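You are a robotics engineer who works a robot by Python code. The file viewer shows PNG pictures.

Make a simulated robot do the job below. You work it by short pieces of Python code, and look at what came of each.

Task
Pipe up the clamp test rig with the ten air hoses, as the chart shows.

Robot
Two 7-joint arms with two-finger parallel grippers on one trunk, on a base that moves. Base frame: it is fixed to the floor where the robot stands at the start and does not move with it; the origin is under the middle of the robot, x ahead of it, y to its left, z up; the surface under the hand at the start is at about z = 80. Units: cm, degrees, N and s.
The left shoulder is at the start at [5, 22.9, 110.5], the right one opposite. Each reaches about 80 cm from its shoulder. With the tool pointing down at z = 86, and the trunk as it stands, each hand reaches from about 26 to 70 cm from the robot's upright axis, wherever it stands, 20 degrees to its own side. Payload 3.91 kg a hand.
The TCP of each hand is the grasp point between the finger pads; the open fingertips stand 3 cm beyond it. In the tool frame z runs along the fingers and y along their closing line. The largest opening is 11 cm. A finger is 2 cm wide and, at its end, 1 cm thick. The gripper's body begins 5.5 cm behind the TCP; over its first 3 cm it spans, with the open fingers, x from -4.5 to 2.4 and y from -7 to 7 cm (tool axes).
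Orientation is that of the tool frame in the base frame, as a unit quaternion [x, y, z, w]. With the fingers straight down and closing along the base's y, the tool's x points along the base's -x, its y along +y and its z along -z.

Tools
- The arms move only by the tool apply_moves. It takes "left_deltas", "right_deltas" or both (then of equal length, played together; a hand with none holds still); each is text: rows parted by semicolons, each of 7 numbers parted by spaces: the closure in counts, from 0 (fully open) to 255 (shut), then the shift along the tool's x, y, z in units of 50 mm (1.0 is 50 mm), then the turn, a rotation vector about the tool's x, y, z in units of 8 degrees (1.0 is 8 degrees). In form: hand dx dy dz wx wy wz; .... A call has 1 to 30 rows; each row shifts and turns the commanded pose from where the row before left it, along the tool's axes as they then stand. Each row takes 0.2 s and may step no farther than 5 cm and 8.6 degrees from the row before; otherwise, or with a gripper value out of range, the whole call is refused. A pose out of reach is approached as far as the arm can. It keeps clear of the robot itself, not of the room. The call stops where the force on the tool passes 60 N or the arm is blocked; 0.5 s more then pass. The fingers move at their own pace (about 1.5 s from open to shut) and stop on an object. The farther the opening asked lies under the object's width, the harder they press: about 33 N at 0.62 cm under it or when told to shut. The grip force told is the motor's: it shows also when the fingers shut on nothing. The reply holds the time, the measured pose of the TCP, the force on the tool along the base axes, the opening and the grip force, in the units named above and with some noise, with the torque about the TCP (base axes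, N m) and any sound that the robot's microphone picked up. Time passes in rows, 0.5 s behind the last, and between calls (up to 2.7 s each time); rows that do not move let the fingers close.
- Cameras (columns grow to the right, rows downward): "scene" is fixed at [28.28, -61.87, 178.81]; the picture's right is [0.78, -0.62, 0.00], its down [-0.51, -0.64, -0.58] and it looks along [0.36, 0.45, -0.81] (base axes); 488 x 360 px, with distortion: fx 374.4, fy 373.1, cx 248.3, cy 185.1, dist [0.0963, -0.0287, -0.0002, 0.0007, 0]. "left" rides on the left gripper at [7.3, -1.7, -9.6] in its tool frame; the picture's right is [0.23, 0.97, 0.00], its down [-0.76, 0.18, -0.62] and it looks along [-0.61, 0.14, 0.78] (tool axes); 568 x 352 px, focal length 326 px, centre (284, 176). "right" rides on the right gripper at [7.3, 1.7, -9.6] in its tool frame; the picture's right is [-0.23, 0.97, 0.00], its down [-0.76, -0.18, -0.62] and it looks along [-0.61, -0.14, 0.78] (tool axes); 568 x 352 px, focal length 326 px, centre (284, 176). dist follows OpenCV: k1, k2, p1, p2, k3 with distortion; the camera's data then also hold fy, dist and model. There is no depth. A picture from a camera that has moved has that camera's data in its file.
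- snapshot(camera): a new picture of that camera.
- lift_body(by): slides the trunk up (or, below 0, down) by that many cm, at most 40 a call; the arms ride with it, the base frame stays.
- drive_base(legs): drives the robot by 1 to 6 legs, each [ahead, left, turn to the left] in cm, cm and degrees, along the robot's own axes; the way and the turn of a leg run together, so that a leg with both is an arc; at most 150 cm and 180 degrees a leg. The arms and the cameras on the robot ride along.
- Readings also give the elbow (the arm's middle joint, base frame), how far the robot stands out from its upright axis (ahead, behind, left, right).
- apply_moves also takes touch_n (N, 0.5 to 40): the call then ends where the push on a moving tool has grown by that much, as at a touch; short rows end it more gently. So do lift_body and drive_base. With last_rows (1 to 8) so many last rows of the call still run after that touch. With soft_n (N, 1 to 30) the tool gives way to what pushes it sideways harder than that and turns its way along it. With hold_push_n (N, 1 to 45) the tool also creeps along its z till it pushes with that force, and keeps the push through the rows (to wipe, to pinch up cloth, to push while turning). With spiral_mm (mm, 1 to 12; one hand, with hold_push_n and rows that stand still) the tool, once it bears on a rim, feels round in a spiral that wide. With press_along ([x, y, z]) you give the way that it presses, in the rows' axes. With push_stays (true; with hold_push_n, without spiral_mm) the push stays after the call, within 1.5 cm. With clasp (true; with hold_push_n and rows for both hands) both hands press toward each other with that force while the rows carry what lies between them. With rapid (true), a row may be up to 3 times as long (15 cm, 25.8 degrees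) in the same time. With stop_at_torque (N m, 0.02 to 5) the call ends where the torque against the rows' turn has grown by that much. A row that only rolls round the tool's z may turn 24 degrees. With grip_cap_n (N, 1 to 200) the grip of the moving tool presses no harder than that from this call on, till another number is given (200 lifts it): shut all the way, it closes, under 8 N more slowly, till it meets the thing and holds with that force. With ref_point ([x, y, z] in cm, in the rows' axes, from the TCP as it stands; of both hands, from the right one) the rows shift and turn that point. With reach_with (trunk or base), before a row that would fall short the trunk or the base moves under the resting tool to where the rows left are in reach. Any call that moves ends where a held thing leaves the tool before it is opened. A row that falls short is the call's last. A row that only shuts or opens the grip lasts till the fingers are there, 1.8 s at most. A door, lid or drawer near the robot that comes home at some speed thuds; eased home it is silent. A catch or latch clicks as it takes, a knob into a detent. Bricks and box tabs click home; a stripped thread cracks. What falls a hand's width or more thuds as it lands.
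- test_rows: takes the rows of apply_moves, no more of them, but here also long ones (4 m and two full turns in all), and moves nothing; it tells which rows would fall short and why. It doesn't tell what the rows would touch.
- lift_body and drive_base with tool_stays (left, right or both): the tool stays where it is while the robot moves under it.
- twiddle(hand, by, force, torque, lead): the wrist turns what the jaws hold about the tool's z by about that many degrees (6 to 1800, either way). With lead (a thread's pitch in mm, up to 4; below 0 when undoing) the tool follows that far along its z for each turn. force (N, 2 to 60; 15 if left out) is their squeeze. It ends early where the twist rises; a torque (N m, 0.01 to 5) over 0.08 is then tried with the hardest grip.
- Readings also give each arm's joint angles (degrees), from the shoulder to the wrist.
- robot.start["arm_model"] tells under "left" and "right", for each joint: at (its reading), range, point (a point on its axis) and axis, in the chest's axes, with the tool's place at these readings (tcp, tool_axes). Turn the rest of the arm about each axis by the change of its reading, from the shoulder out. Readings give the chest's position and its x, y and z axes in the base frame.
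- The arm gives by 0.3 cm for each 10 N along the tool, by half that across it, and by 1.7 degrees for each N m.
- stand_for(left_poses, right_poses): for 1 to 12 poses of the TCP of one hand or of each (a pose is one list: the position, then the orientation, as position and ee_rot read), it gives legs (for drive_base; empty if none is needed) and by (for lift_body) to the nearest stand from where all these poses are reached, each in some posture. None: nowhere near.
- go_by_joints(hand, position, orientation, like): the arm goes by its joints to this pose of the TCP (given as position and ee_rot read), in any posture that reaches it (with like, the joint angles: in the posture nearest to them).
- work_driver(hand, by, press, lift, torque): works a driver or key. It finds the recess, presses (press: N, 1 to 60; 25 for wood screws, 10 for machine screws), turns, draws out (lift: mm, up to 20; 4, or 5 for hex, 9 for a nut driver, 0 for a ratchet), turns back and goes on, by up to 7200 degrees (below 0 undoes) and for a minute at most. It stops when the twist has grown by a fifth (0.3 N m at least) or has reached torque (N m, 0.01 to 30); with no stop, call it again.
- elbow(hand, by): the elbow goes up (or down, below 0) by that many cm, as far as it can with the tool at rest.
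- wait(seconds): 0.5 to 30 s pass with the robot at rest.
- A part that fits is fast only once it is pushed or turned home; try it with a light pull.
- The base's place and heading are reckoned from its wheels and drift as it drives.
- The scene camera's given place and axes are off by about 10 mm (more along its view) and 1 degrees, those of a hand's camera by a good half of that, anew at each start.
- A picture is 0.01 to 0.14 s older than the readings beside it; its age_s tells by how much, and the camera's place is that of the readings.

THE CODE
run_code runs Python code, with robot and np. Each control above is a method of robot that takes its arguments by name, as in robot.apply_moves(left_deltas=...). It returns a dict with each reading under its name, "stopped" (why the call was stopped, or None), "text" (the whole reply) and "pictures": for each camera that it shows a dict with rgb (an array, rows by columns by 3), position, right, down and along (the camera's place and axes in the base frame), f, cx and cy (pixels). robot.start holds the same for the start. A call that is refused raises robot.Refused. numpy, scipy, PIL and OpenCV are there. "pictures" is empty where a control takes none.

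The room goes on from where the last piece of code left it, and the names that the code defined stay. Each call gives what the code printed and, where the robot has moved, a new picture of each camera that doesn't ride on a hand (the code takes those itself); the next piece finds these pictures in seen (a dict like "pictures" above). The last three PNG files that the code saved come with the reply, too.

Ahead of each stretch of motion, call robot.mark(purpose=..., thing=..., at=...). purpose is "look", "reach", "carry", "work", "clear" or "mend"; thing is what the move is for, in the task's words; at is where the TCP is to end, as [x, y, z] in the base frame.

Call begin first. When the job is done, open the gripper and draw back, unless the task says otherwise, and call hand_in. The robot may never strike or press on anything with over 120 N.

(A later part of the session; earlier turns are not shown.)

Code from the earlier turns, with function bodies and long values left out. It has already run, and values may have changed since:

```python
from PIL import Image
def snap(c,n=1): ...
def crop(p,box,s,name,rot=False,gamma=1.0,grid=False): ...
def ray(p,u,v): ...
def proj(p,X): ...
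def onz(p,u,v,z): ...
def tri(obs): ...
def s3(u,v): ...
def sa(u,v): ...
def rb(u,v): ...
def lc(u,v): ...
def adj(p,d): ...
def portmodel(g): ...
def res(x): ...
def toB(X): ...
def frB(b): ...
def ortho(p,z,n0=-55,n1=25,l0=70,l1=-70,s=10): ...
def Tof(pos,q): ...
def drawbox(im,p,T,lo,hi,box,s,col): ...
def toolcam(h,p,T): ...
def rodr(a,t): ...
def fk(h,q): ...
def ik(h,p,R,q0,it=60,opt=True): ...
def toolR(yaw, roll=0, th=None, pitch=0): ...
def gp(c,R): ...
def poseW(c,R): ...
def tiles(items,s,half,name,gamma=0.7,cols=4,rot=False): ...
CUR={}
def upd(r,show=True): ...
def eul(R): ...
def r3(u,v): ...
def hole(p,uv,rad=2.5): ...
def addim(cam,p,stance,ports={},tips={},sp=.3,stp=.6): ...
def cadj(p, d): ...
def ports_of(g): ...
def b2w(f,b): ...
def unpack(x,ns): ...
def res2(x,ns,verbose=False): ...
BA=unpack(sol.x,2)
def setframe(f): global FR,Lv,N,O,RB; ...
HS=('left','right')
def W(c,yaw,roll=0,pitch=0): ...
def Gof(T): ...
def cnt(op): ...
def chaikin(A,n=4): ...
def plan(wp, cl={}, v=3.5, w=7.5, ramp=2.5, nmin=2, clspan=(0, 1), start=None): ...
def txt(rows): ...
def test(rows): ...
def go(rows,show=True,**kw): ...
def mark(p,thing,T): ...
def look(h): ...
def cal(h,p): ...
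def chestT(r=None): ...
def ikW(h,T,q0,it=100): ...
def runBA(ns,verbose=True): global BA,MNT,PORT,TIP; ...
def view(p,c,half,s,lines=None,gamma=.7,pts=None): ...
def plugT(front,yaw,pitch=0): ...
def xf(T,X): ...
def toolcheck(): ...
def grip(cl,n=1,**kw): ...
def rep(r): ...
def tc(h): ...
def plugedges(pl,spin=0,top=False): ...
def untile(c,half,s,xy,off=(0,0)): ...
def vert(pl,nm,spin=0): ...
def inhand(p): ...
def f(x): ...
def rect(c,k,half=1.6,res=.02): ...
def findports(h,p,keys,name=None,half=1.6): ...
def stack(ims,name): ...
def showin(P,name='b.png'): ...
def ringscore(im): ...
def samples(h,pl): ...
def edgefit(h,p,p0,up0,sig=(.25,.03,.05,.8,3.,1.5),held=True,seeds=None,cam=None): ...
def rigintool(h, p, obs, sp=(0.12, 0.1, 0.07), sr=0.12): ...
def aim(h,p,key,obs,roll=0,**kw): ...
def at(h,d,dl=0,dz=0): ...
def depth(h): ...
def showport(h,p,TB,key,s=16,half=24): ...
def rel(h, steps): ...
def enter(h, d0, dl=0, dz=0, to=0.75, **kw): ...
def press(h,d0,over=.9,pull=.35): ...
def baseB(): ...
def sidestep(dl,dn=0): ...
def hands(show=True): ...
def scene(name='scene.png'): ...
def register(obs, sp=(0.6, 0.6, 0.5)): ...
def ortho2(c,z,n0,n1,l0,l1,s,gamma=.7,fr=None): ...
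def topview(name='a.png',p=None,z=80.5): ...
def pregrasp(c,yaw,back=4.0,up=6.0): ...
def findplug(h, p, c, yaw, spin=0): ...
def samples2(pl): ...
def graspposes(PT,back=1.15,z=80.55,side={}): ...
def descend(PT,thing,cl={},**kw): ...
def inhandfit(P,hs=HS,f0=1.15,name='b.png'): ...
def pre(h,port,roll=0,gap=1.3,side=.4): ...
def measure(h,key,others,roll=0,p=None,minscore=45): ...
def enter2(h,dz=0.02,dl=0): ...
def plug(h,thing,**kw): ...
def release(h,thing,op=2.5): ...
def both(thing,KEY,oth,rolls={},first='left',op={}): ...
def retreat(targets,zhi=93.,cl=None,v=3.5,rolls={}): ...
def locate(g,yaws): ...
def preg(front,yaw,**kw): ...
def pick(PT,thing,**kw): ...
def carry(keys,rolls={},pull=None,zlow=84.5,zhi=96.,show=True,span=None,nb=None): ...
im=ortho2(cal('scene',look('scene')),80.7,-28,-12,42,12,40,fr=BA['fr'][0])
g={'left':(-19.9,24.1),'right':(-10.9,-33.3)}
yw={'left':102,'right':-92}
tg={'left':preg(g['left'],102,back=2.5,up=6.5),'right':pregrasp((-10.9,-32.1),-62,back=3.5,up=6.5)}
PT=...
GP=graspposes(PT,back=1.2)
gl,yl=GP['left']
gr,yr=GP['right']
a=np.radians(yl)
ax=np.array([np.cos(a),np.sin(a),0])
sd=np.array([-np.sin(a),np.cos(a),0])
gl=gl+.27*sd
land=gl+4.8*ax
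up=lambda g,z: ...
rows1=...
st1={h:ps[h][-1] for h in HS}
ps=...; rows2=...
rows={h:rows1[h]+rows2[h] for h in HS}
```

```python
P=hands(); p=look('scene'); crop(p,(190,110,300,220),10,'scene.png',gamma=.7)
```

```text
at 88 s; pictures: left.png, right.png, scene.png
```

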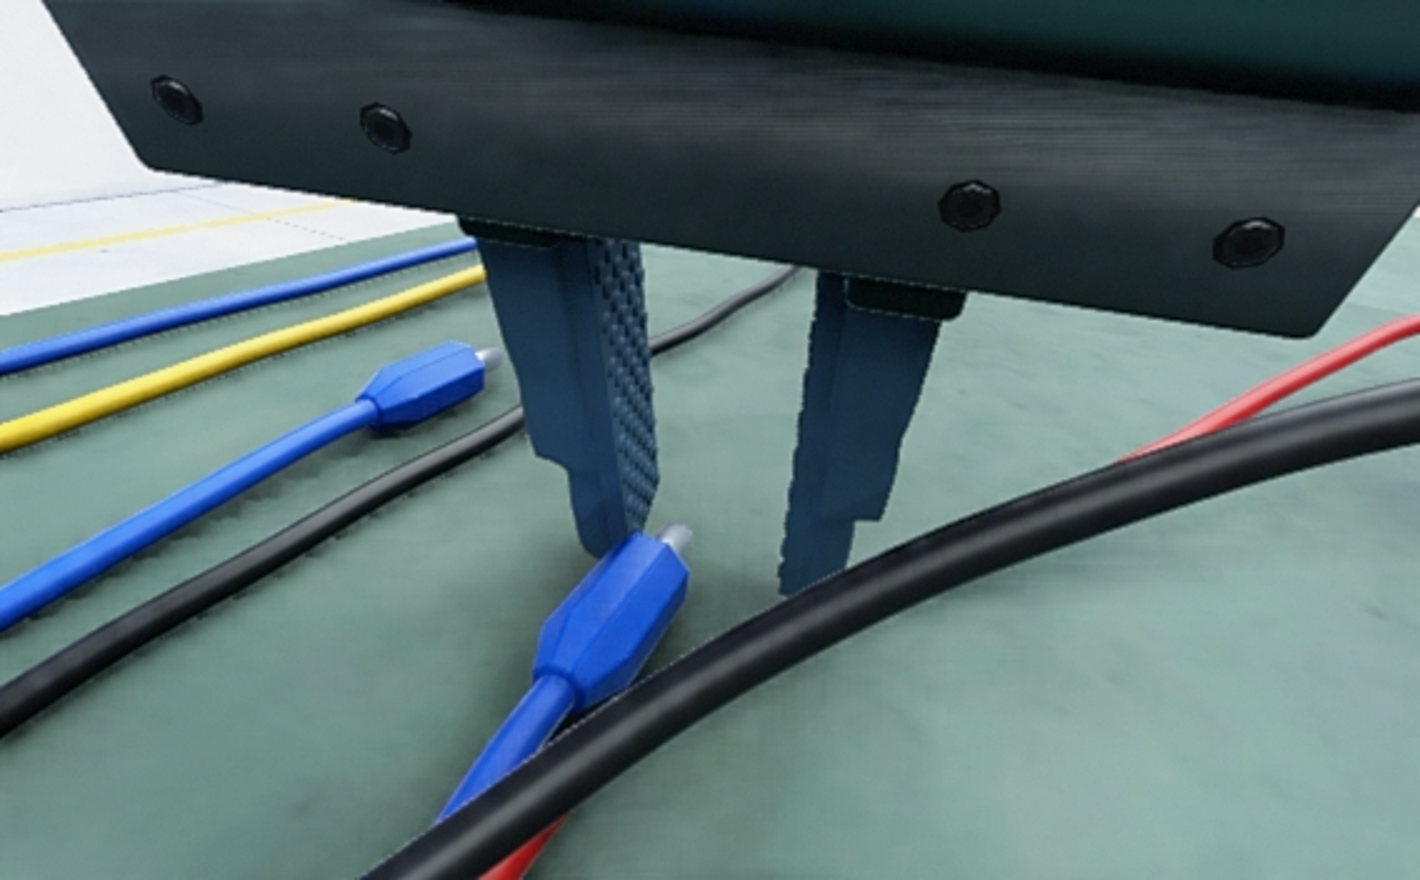

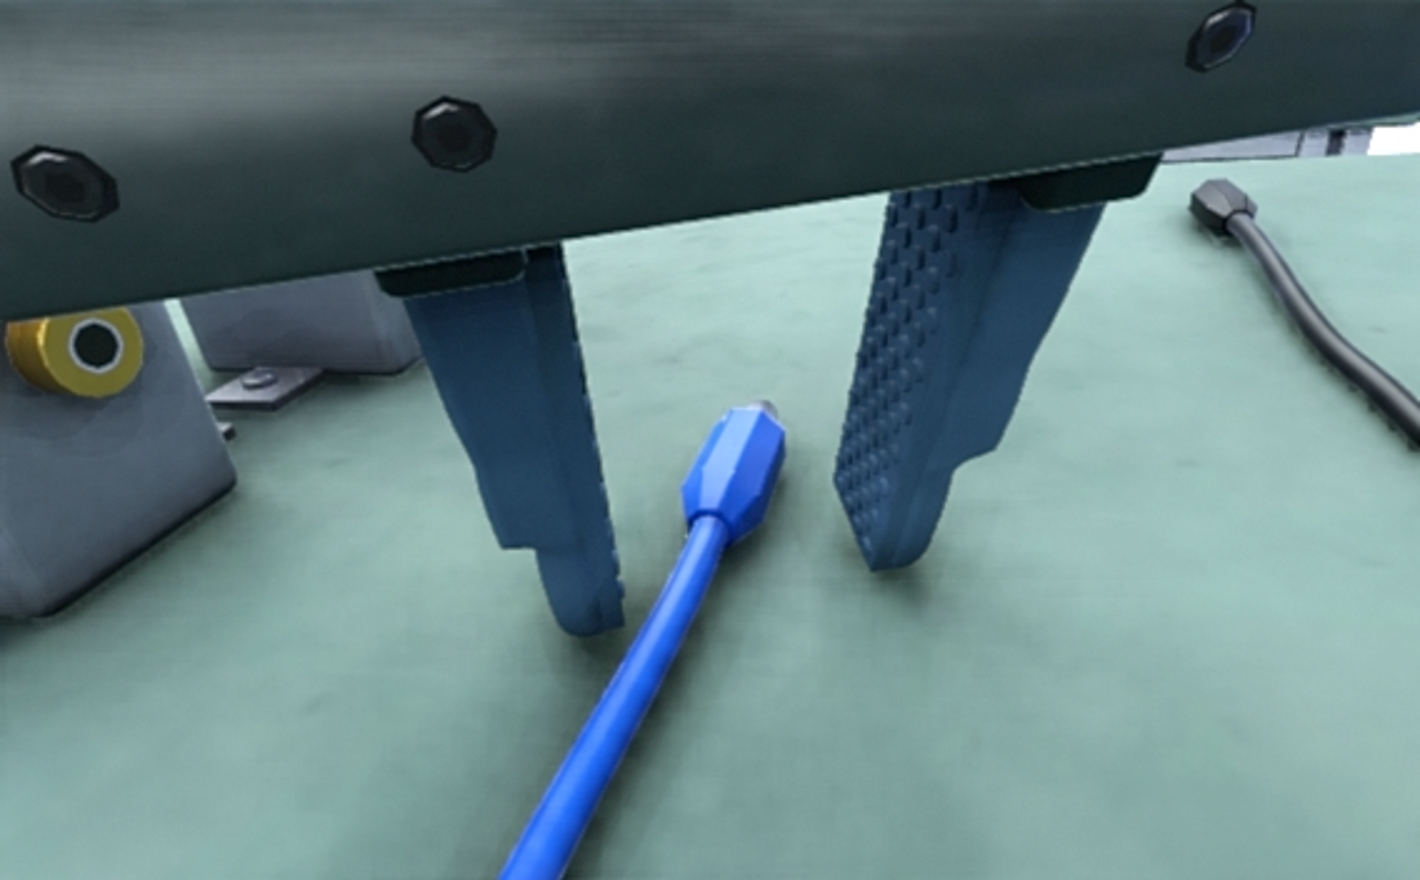

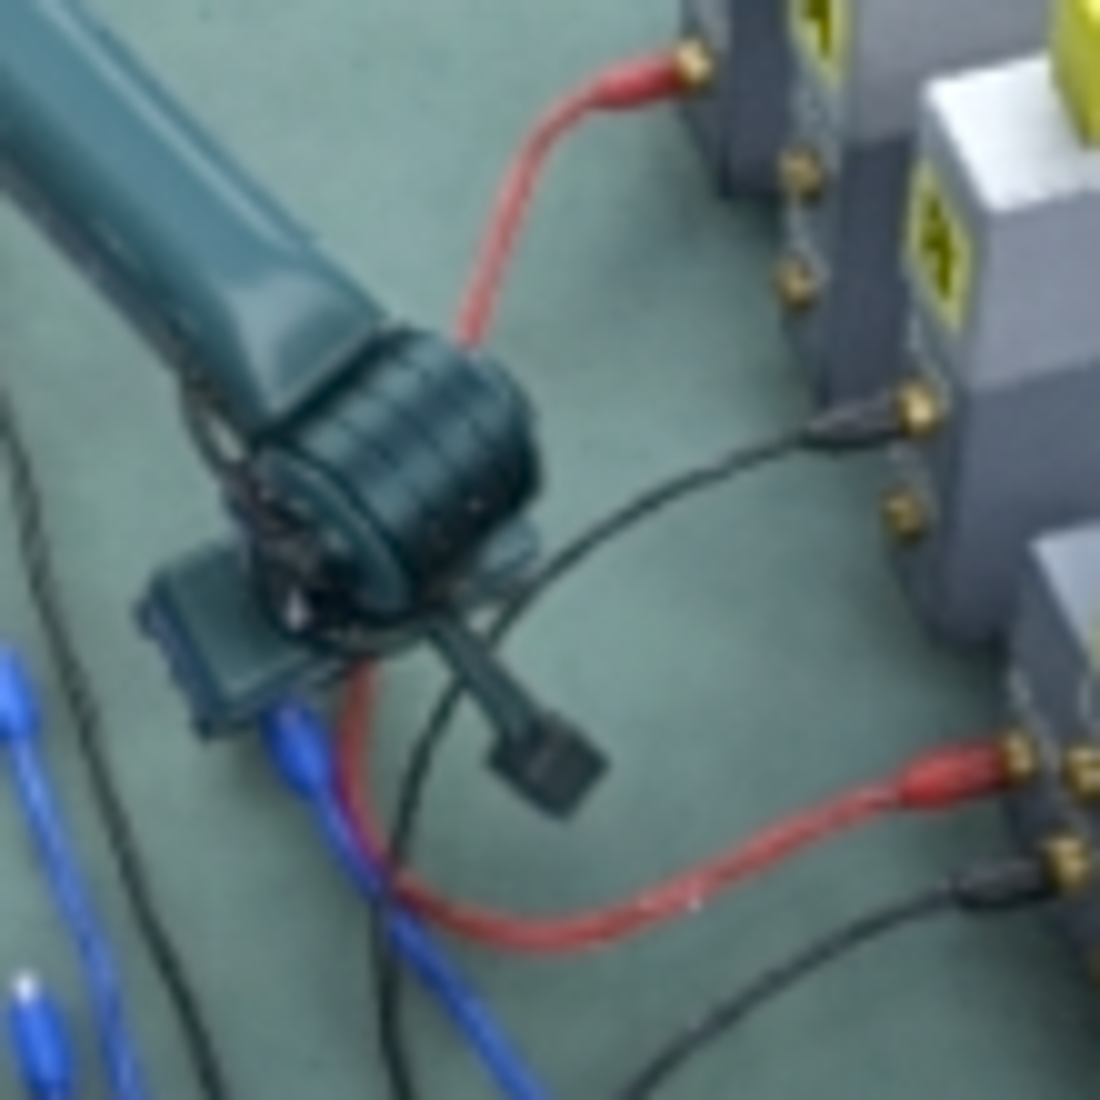

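```python
g0=Gof(CUR['left'])
T=W((-19.6,17.8,86.2),100)
rows,ps=plan({'left':[W(g0+[0,.2,2.0],104),T]},v=1.2)
mark('mend','blue hose',T); r=go(rows)
P=hands(); topview('c.png')
```

```text
t 90.4 stopped None base [14.62, -1.58, -22.3] chest z 110.76
  left G [-19.58  17.52  85.85] ypr [99.6 -0.9 -1.1] F [0.07 0.35 0.  ] open 2.58 0.0 q [  98   22 -111   86  -87   95  -18]
  right G [-11.18 -31.87  80.6 ] ypr [-62.2  -0.2  -0.2] F [-0.33 -0.24 -0.1 ] open 3.95 0.0 q [  94   40 -116   82 -108   74  -70]
at 90 s; pictures: scene, left.png, right.png, c.png
```

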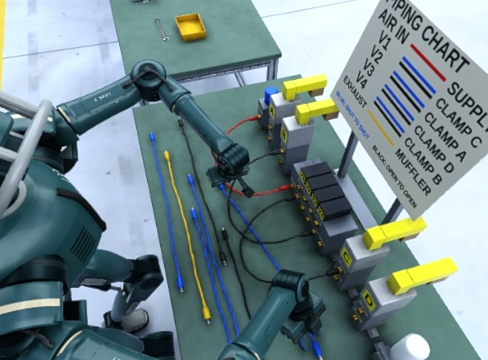

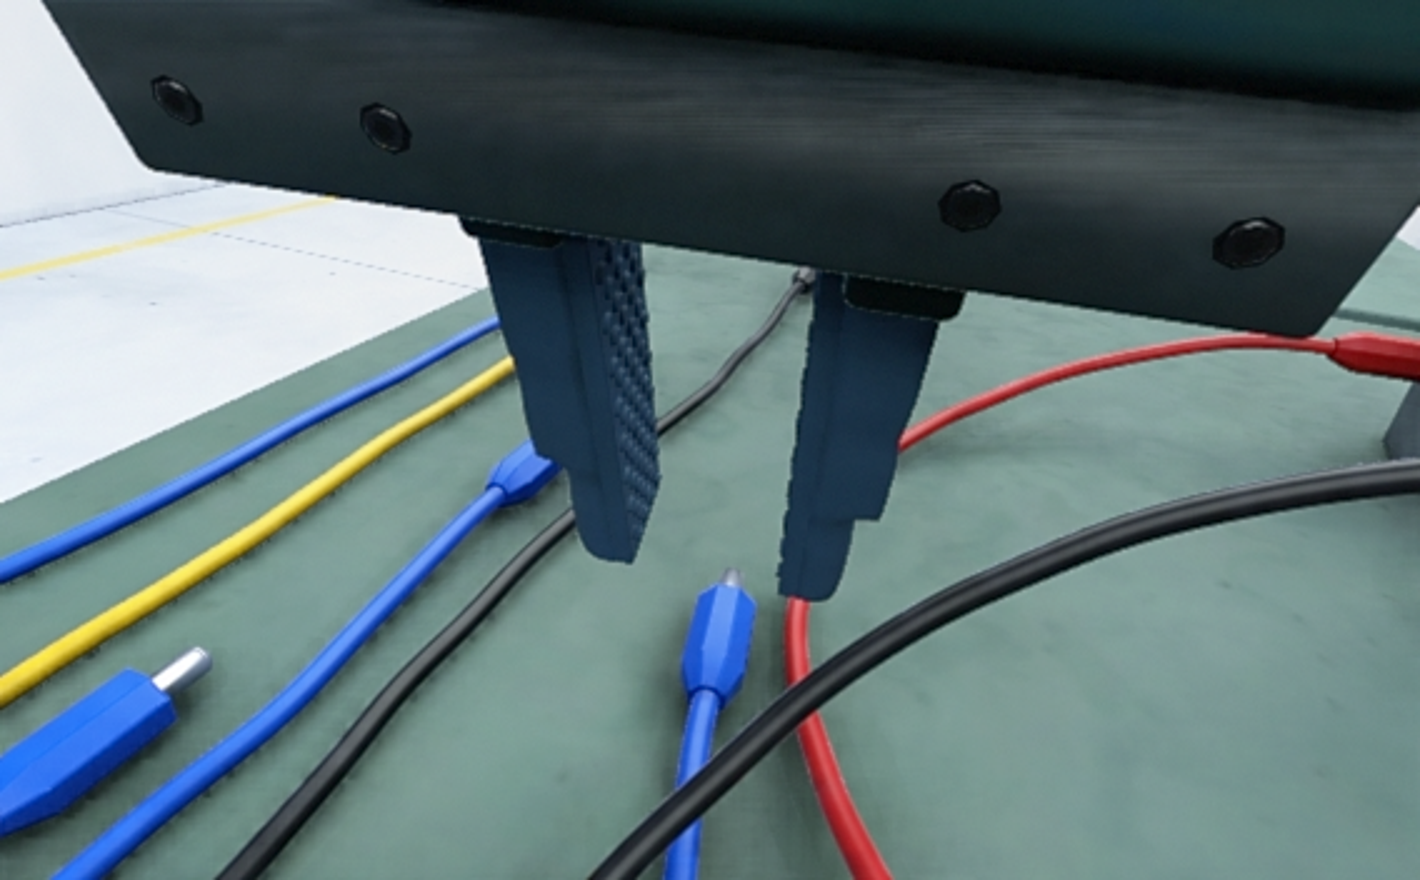

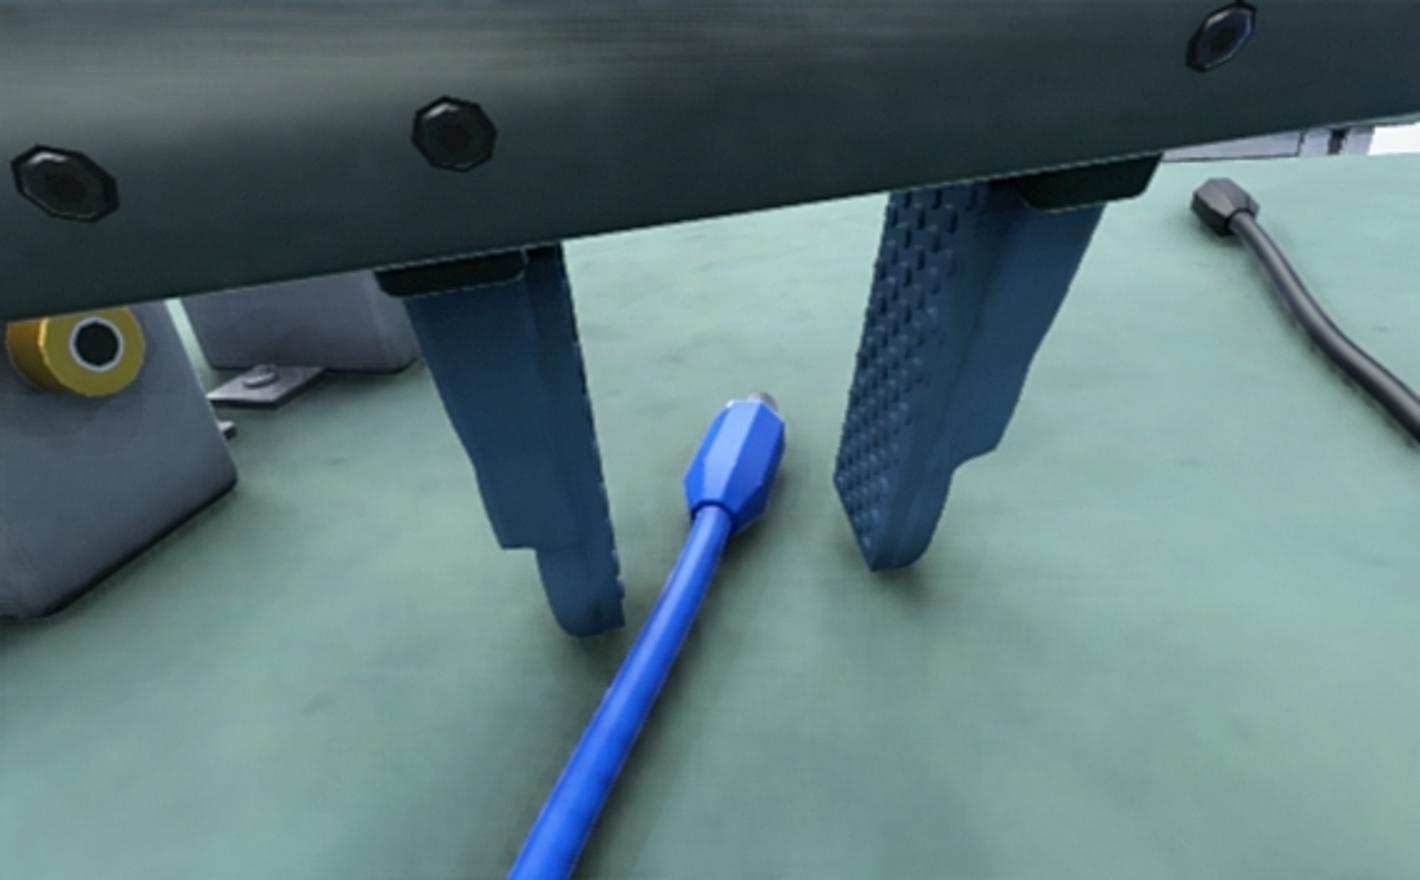

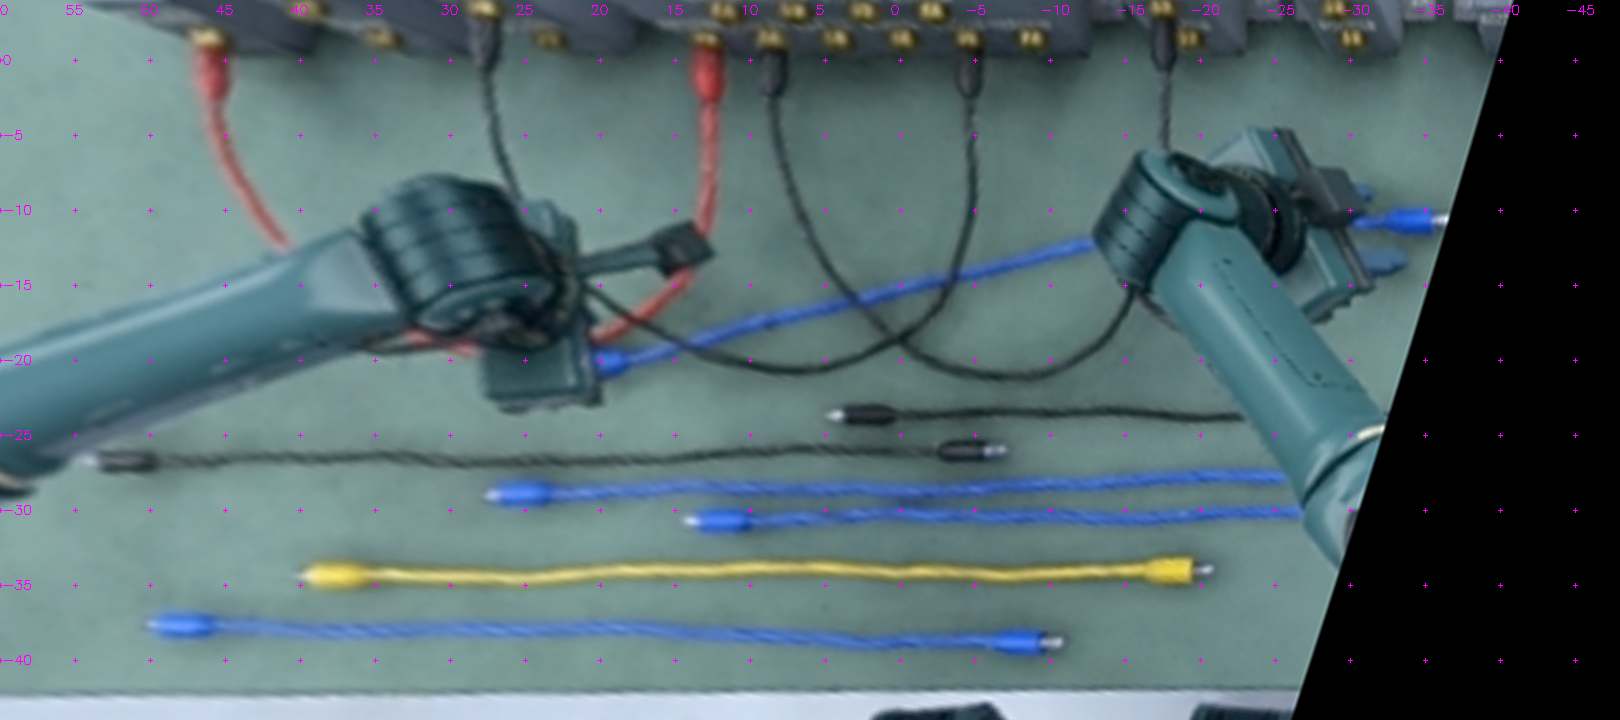

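```python
def guess(h,p,xy,scale=2.5,z=80.7):
    u=(568*scale-1-xy[0]+.5)/scale-.5; v=(352*scale-1-xy[1]+.5)/scale-.5; return toB(onz(cal(h,p),u,v,z))[:2]
g={'left':guess('left',P['left'],(727,600)),'right':guess('right',P['right'],(755,425))}; print(g)
P,PT=locate(g,{'left':97,'right':-88})
Image.fromarray(ortho2(cal('left',P['left']),80.3,-24,-14,28,12,80)).save('c.png')
```

```text
{'left': array([-20.44,  21.45]), 'right': array([-10.38, -36.11])}
  left plug front [-20.38  21.13 102.87   1.24] score -131
  right plug front [-10.33 -35.75 -88.88   0.7 ] score -133
at 90 s; pictures: a.png, b.png, c.png
```

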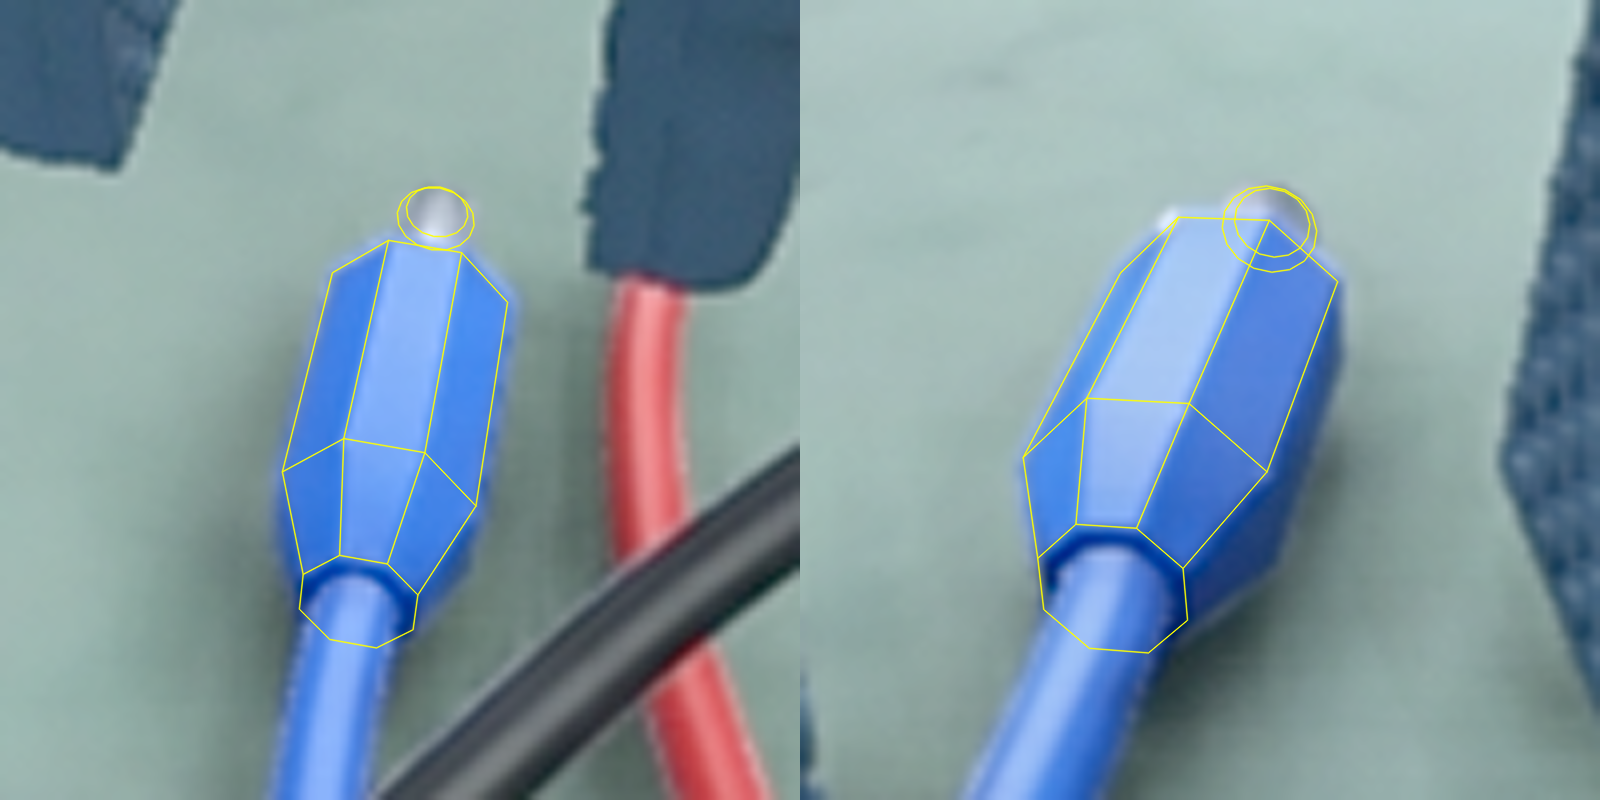

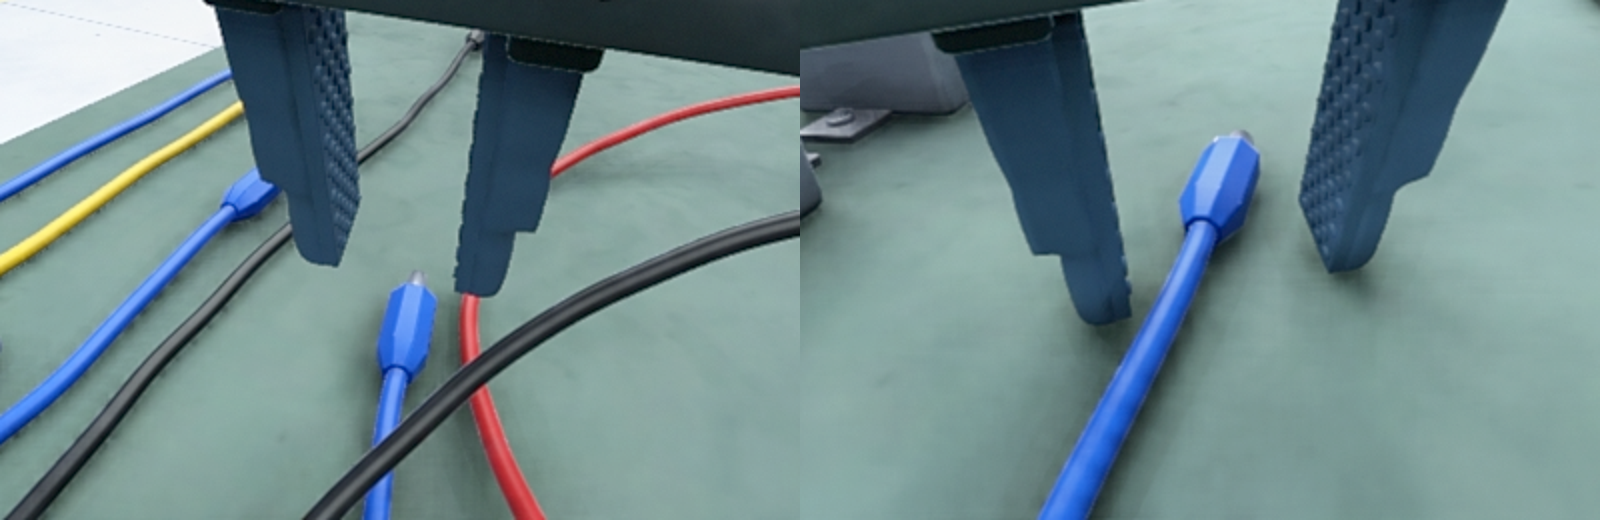

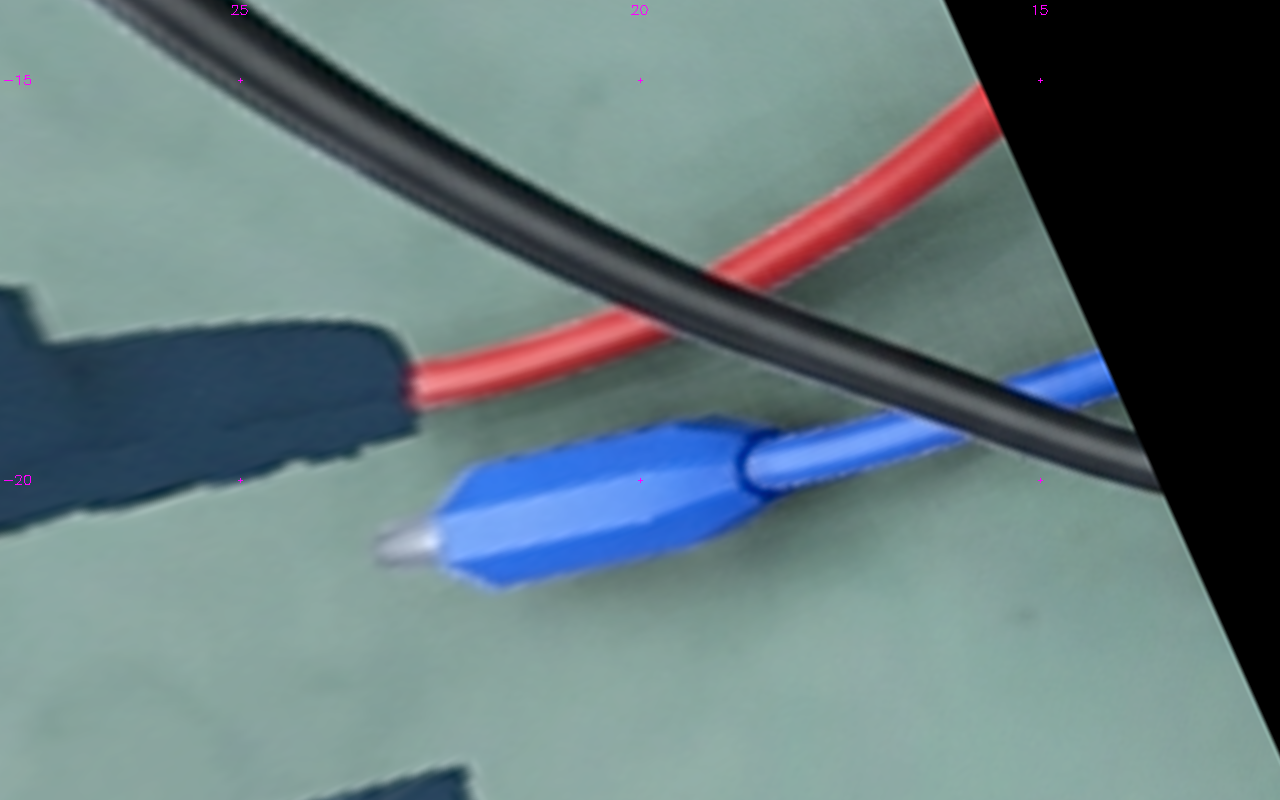

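```python
gr,yr=graspposes({'right':PT['right']},back=1.2)['right']; g0=Gof(CUR['right'])
rows,ps=plan({'right':[W((gr[0],g0[1]-.8,80.85),-64),W(up(gr,80.8)+[0,.4,0],-66),W(up(gr,80.52),-66)]},v=.9)
mark('reach','blue hose',ps['right'][-1]); r=go(rows)
r=grip({'right':255}); P=hands(False); inhandfit(P,['right'],name='c.png')
```

```text
t 91.6 stopped None base [14.62, -1.58, -22.3] chest z 110.76
  left G [-19.6   17.51  85.83] ypr [99.6 -0.9 -1.1] F [ 0.71 -0.15  0.  ] open 2.58 0.0 q [  98   22 -111   87  -87   95  -18]
  right G [-10.55 -34.34  80.57] ypr [-65.8  -0.1   0.2] F [-0.9   1.69  2.  ] open 3.95 0.0 q [  94   41 -116   79 -107   74  -71]
t 92.4 stopped None base [14.62, -1.58, -22.3] chest z 110.76
  left G [-19.59  17.52  85.82] ypr [99.6 -0.9 -1.1] F [-0.3  -0.34  0.2 ] open 2.58 0.1 q [  98   22 -111   87  -87   95  -18]
  right G [-10.5  -34.42  80.6 ] ypr [-65.8   0.1   0.1] F [ 1.56 -0.12  1.8 ] open 1.37 33.4 q [  94   41 -116   78 -107   74  -71]
  right in hand [ 1.31 -0.    0.1   0.56  0.47 -1.25] -124
at 92 s; pictures: scene, c.png
```

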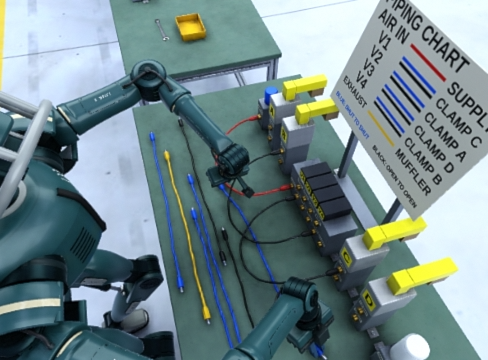

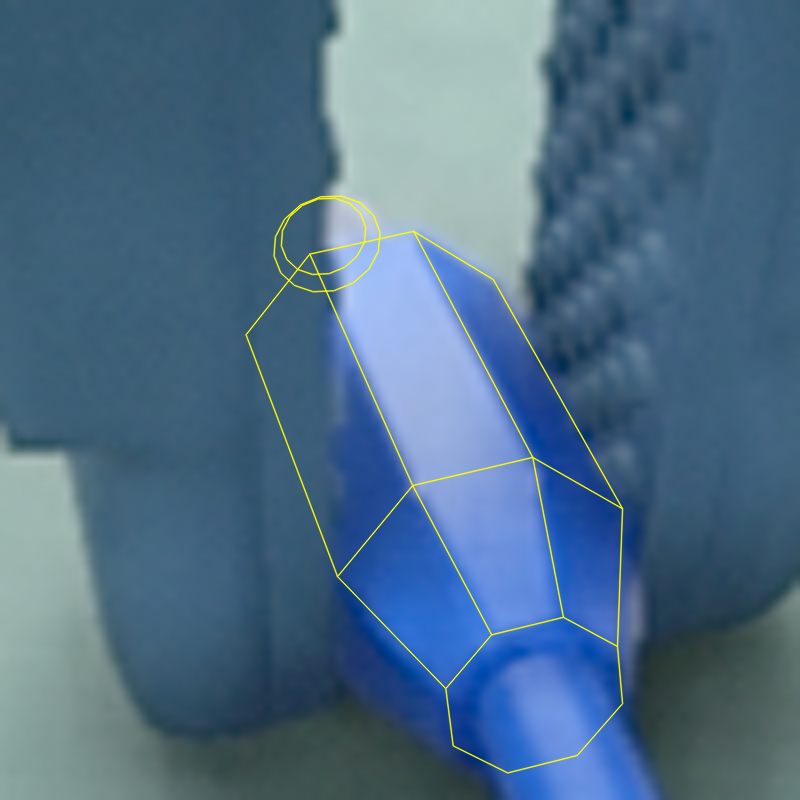

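```python
g0=Gof(CUR['right']); T=W(up(g0,81.0)+[-.6,-2.0,0],-76)
rows,ps=plan({'right':[T]},v=.9); mark('carry','blue hose',T); r=go(rows)
P=hands(False); crop(P['left'],(0,0,568,352),2.5,'left.png',rot=True,gamma=.8)
Image.fromarray(ortho2(cal('left',P['left']),80.4,-24,-14,28,12,80)).save('c.png')
```

```text
t 93.7 stopped None base [14.62, -1.58, -22.3] chest z 110.76
  left G [-19.58  17.51  85.82] ypr [99.6 -0.9 -1.1] F [-0.17  0.15 -0.3 ] open 2.58 0.0 q [  98   22 -111   87  -87   95  -18]
  right G [-11.18 -36.48  81.02] ypr [-76.5  -0.1   0. ] F [0.56 0.22 1.2 ] open 1.36 33.6 q [  94   41 -115   76 -104   78  -65]
at 94 s; pictures: scene, left.png, c.png
```

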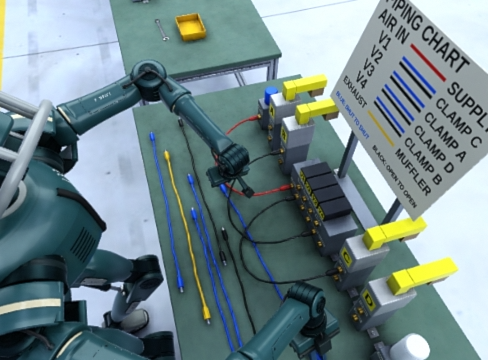

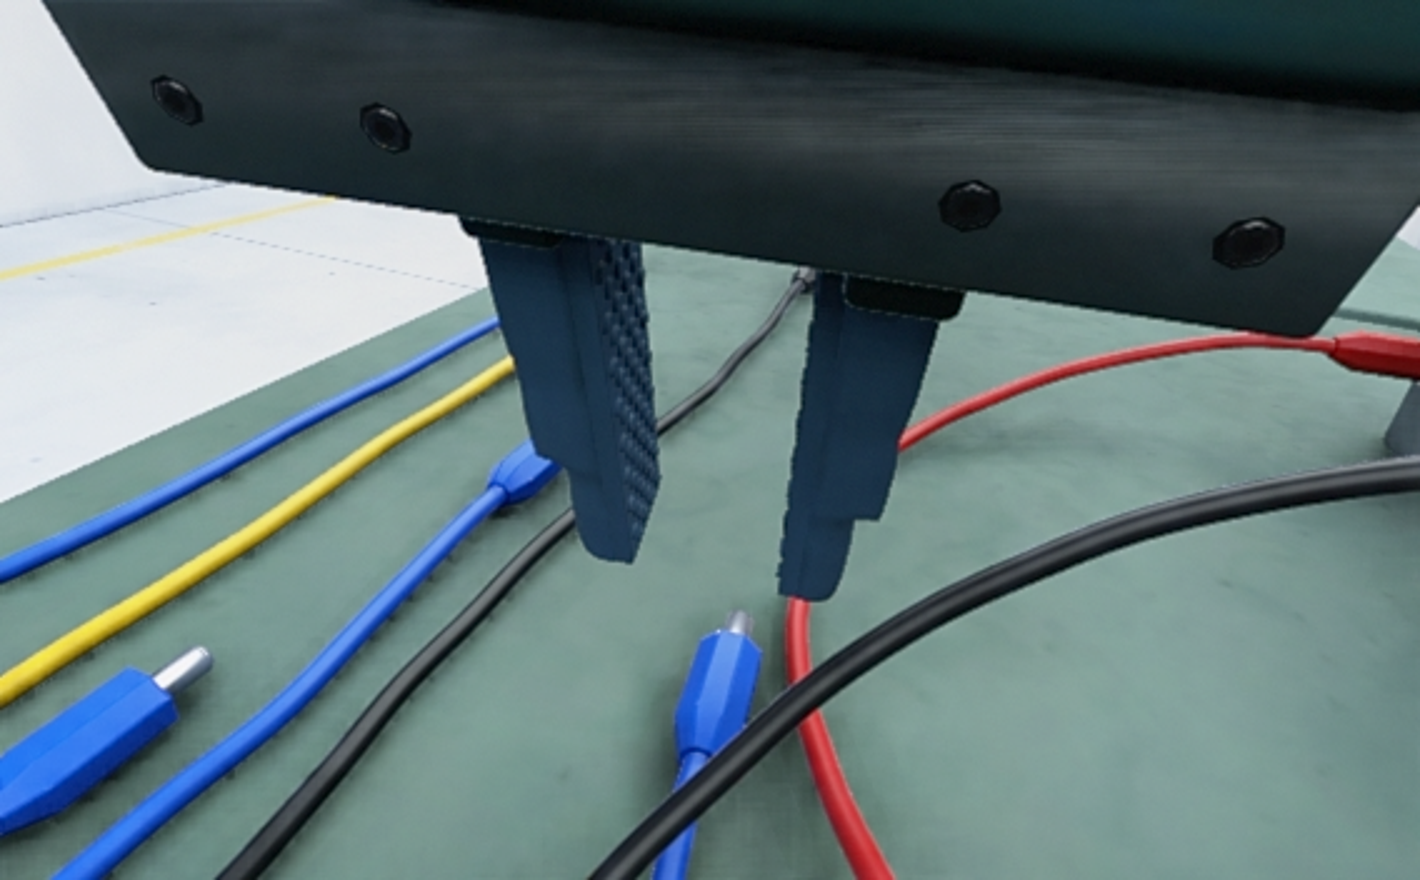

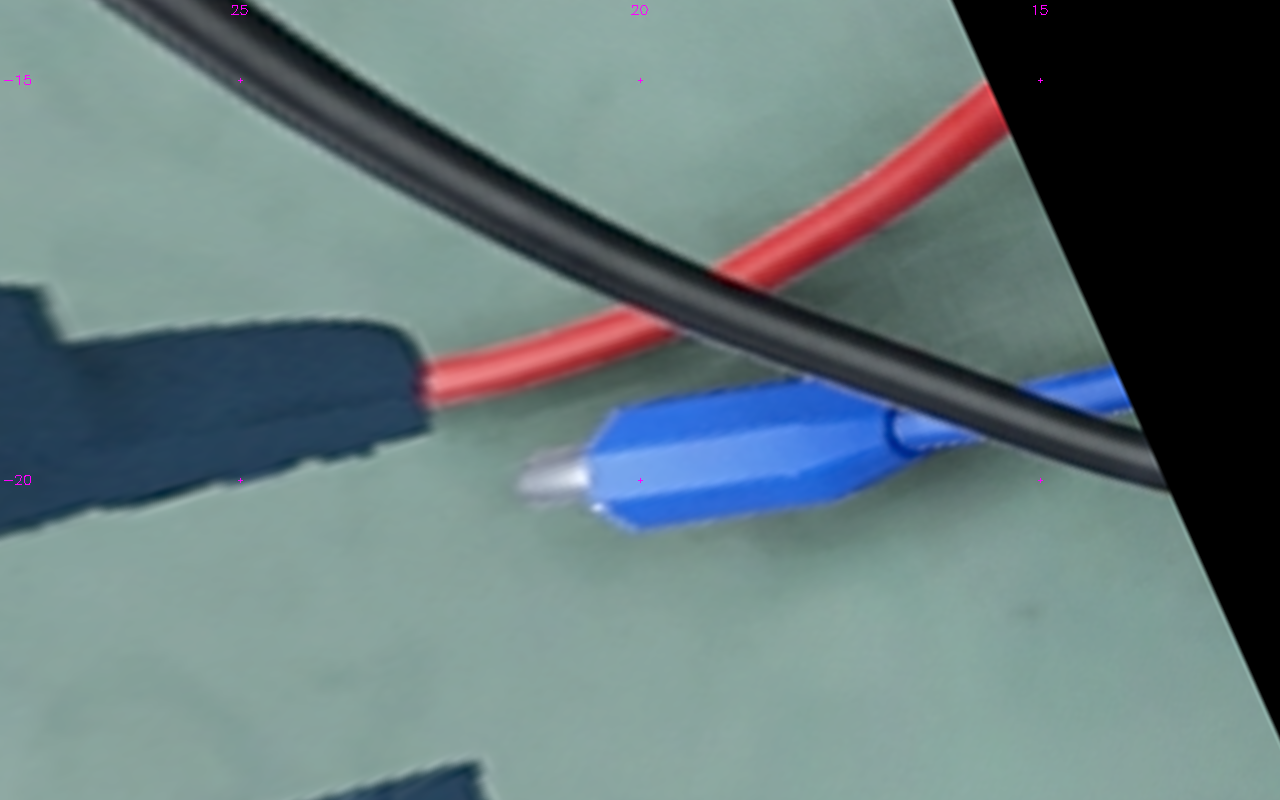

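```python
PT['left'],a=findplug('left',P['left'],(-19.75,19.7),98); stack([a],'a.png')
gl,yl=graspposes({'left':PT['left']},back=1.2)['left']; a=np.radians(yl); sd=np.array([-np.sin(a),np.cos(a),0]); print(gl,yl)
rows1,ps=plan({'left':[W(up(gl+.36*sd,83.2),yl),W(up(gl+.38*sd,81.5),yl)]},v=1.5,ramp=1.5)
rows2,ps=plan({'left':[W(up(gl+.85*sd,81.0),yl),W(up(gl+.95*sd,80.55),yl)]},v=.4,ramp=0,start={'left':ps['left'][-1]})
mark('reach','blue hose',ps['left'][-1]); r=go({'left':rows1['left']+rows2['left']})
P=hands(False); crop(P['left'],(0,0,568,352),2.5,'left.png',rot=True,gamma=.8)
```

```text
left plug front [-19.65  19.5   97.38  -0.55] score -128
[-19.48  18.48  80.55] 97.43022878070089
t 95.6 stopped None base [14.62, -1.58, -22.3] chest z 110.76
  left G [-20.45  18.34  80.61] ypr [97.4 -0.1 -0.2] F [0.02 0.22 2.6 ] open 2.58 0.2 q [  94   22 -114   88  -93   90  -16]
  right G [-11.17 -36.46  81.04] ypr [-76.5  -0.1   0. ] F [-0.86  1.06 -0.8 ] open 1.36 33.7 q [  94   41 -115   76 -105   78  -65]
at 96 s; pictures: scene, a.png, left.png
```

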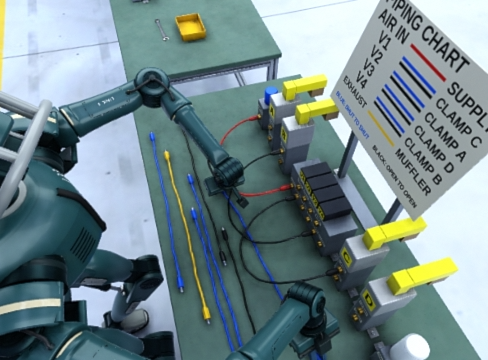

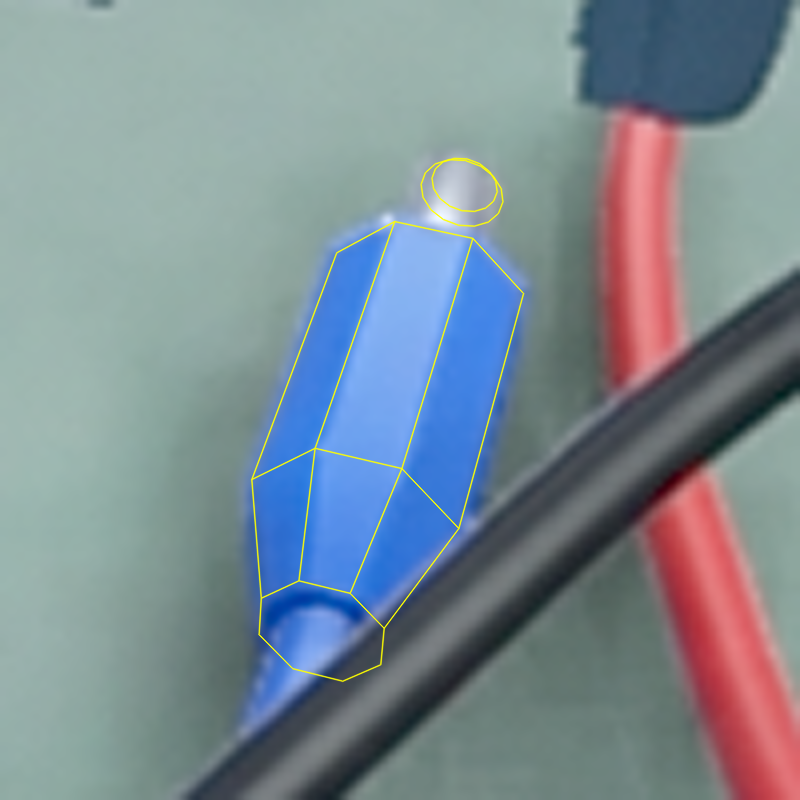

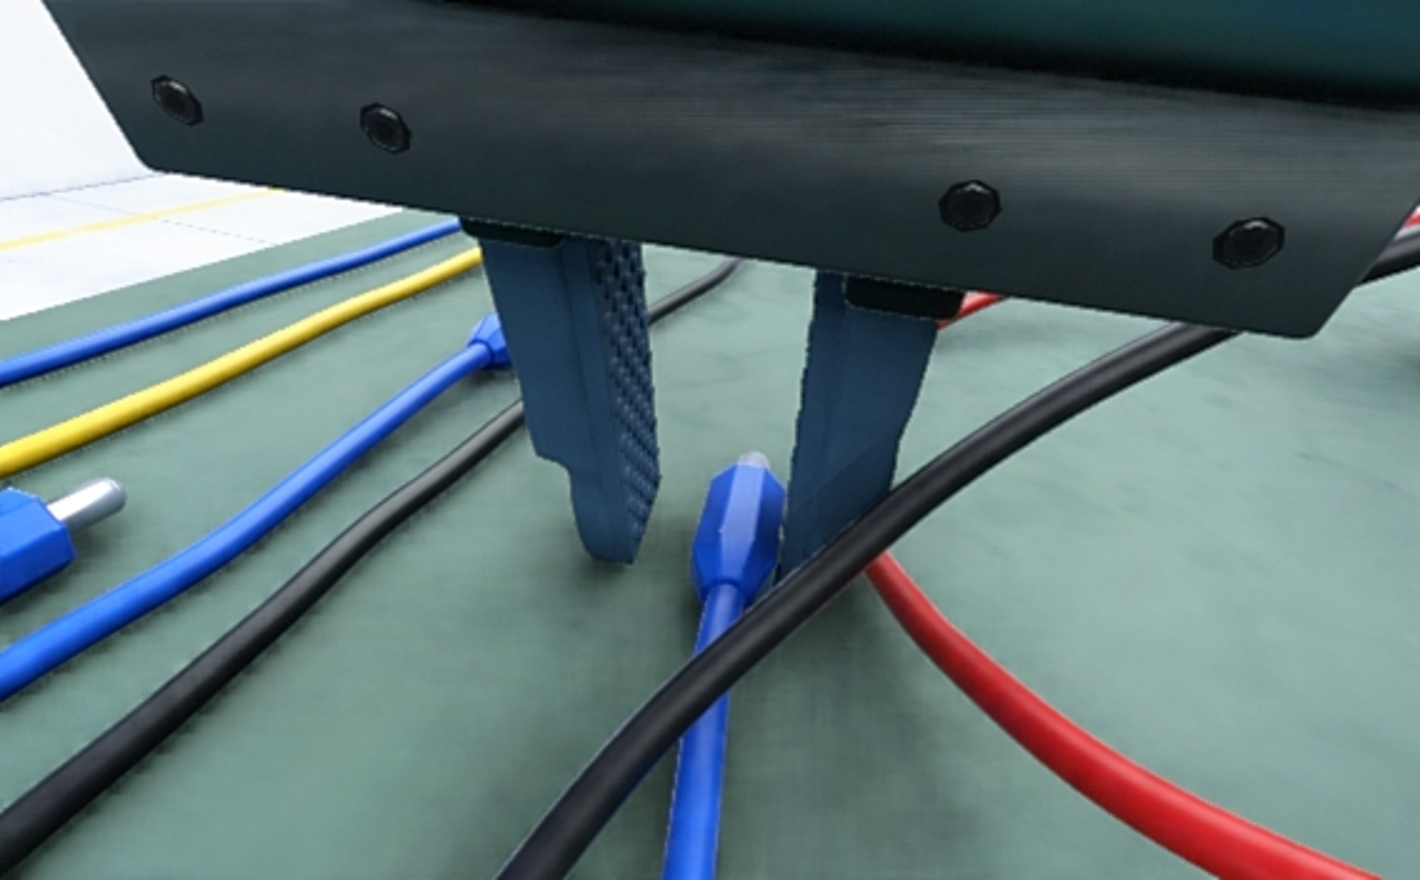

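```python
r=grip({'left':255}); P=hands(False); inhandfit(P,['left']); showin(P)
def carry(keys,rolls={},pull=None,zlow=84.5,zhi=96.,show=True,span=None,nb=None,out=3.2):
    wp={}; g0={h:Gof(CUR[h]) for h in HS}; T1={h:pre(h,keys[h],rolls.get(h,0),side=.4 if h=='left' else .62) for h in HS}; g1={h:Gof(T1[h]) for h in HS}
    mid0=(g0['left'][1]+g0['right'][1])/2; mid1=(g1['left'][1]+g1['right'][1])/2; s0=(span or (g0['left'][1]-g0['right'][1]))/2; s1=(g1['left'][1]-g1['right'][1])/2
    for h in HS:
        sg=1 if h=='left' else -1; y0=eul(CUR[h][:3,:3])[0]; ro=rolls.get(h,0); o=sg*out if ro else 0
        L=lambda fm,s: mid0+(mid1-mid0)*fm+sg*s
        if pull is not None:
            n0=pull; w=[W((g0[h][0]+.45*(pull-g0[h][0]),L(0,s0-.1),zlow-1),(y0+sg*90)/2),W((pull,L(0,s0),zlow+1),sg*90)]
        else:
            n0=g0[h][0] if nb is None else nb; w=[W((n0,L(0,s0-.2),zlow),y0)]
        nm=(n0-7)/2
        wp[h]=w+[W((n0+.5,L(.15,s0-1.5),zhi-4),sg*78),W((nm,L(.6,(s0+s1)/2-.5)+o*.4,zhi+1),sg*42,ro*.3),W((-7.5,L(1,s1)+o,max(zhi-1,g1[h][2]+4)),sg*4,ro*.9),W((g1[h][0]-1.5,g1[h][1]+o,g1[h][2]+.6),0,ro),T1[h]]
    rows,ps=plan(wp,v=3.5)
    if show:
        for a,b in list(zip(ps['left'],ps['right']))[::-2][::-1]: print(Gof(a),eul(a[:3,:3])[[0,2]].round(),Gof(b),eul(b[:3,:3])[[0,2]].round(),np.linalg.norm(Gof(a)-Gof(b)).round(1))
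    return rows,T1
KEY={'left':'V1S','right':'C_S'}; ROLL={'right':-38}
rows,T1=carry(KEY,ROLL,pull=-27,span=55.2); test(rows)
```

```text
t 96.1 stopped None base [14.62, -1.58, -22.3] chest z 110.76
  left G [-20.43  18.32  80.61] ypr [97.3  0.   0. ] F [ 1.04 -0.44  3.2 ] open 1.39 33.5 q [  94   22 -114   88  -93   90  -16]
  right G [-11.17 -36.46  81.02] ypr [-76.5  -0.1   0. ] F [-0.06  0.41  1.  ] open 1.36 33.0 q [  94   41 -115   76 -105   78  -65]
  left in hand [ 1.13  0.01  0.09  0.99  0.28 -1.24] -147
[-20.7   18.33  80.87] [97.  0.] [-11.81 -36.47  81.24] [-77.   0.] 55.5
[-22.82  18.4   82.87] [94.  0.] [-16.93 -36.55  82.97] [-82.   0.] 55.3
[-25.53  18.48  84.72] [91. -0.] [-23.46 -36.62  84.72] [-87.  -0.] 55.1
[-26.59  17.72  89.66] [82. -0.] [-26.59 -35.47  89.66] [-82.  -0.] 53.2
[-23.76  15.79  93.26] [68.  0.] [-23.76 -33.2   93.26] [-68.  -3.] 49.0
[-20.19  13.72  95.23] [54. -0.] [-20.19 -30.92  95.23] [-54.  -8.] 44.6
[-16.7   11.64  96.17] [41. -0.] [-16.7  -28.75  96.17] [-41. -13.] 40.4
[-13.4    9.61  96.19] [28. -0.] [-13.4  -26.74  96.19] [-28. -20.] 36.4
[-10.24   7.65  95.44] [15. -0.] [-10.24 -24.87  95.33] [-15. -28.] 32.5
[-6.92  5.97 93.21] [ 3. -0.] [ -6.98 -23.28  91.76] [ -3. -35.] 29.3
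[-4.96  5.87 89.61] [0. 0.] [ -5.13 -22.26  85.45] [ -0. -38.] 28.4
[-3.81  5.87 88.98] [-0.  0.] [ -3.99 -19.99  84.66] [ -0. -38.] 26.2
rows 23 every row is in reach
at 96 s; pictures: scene, b.png
```

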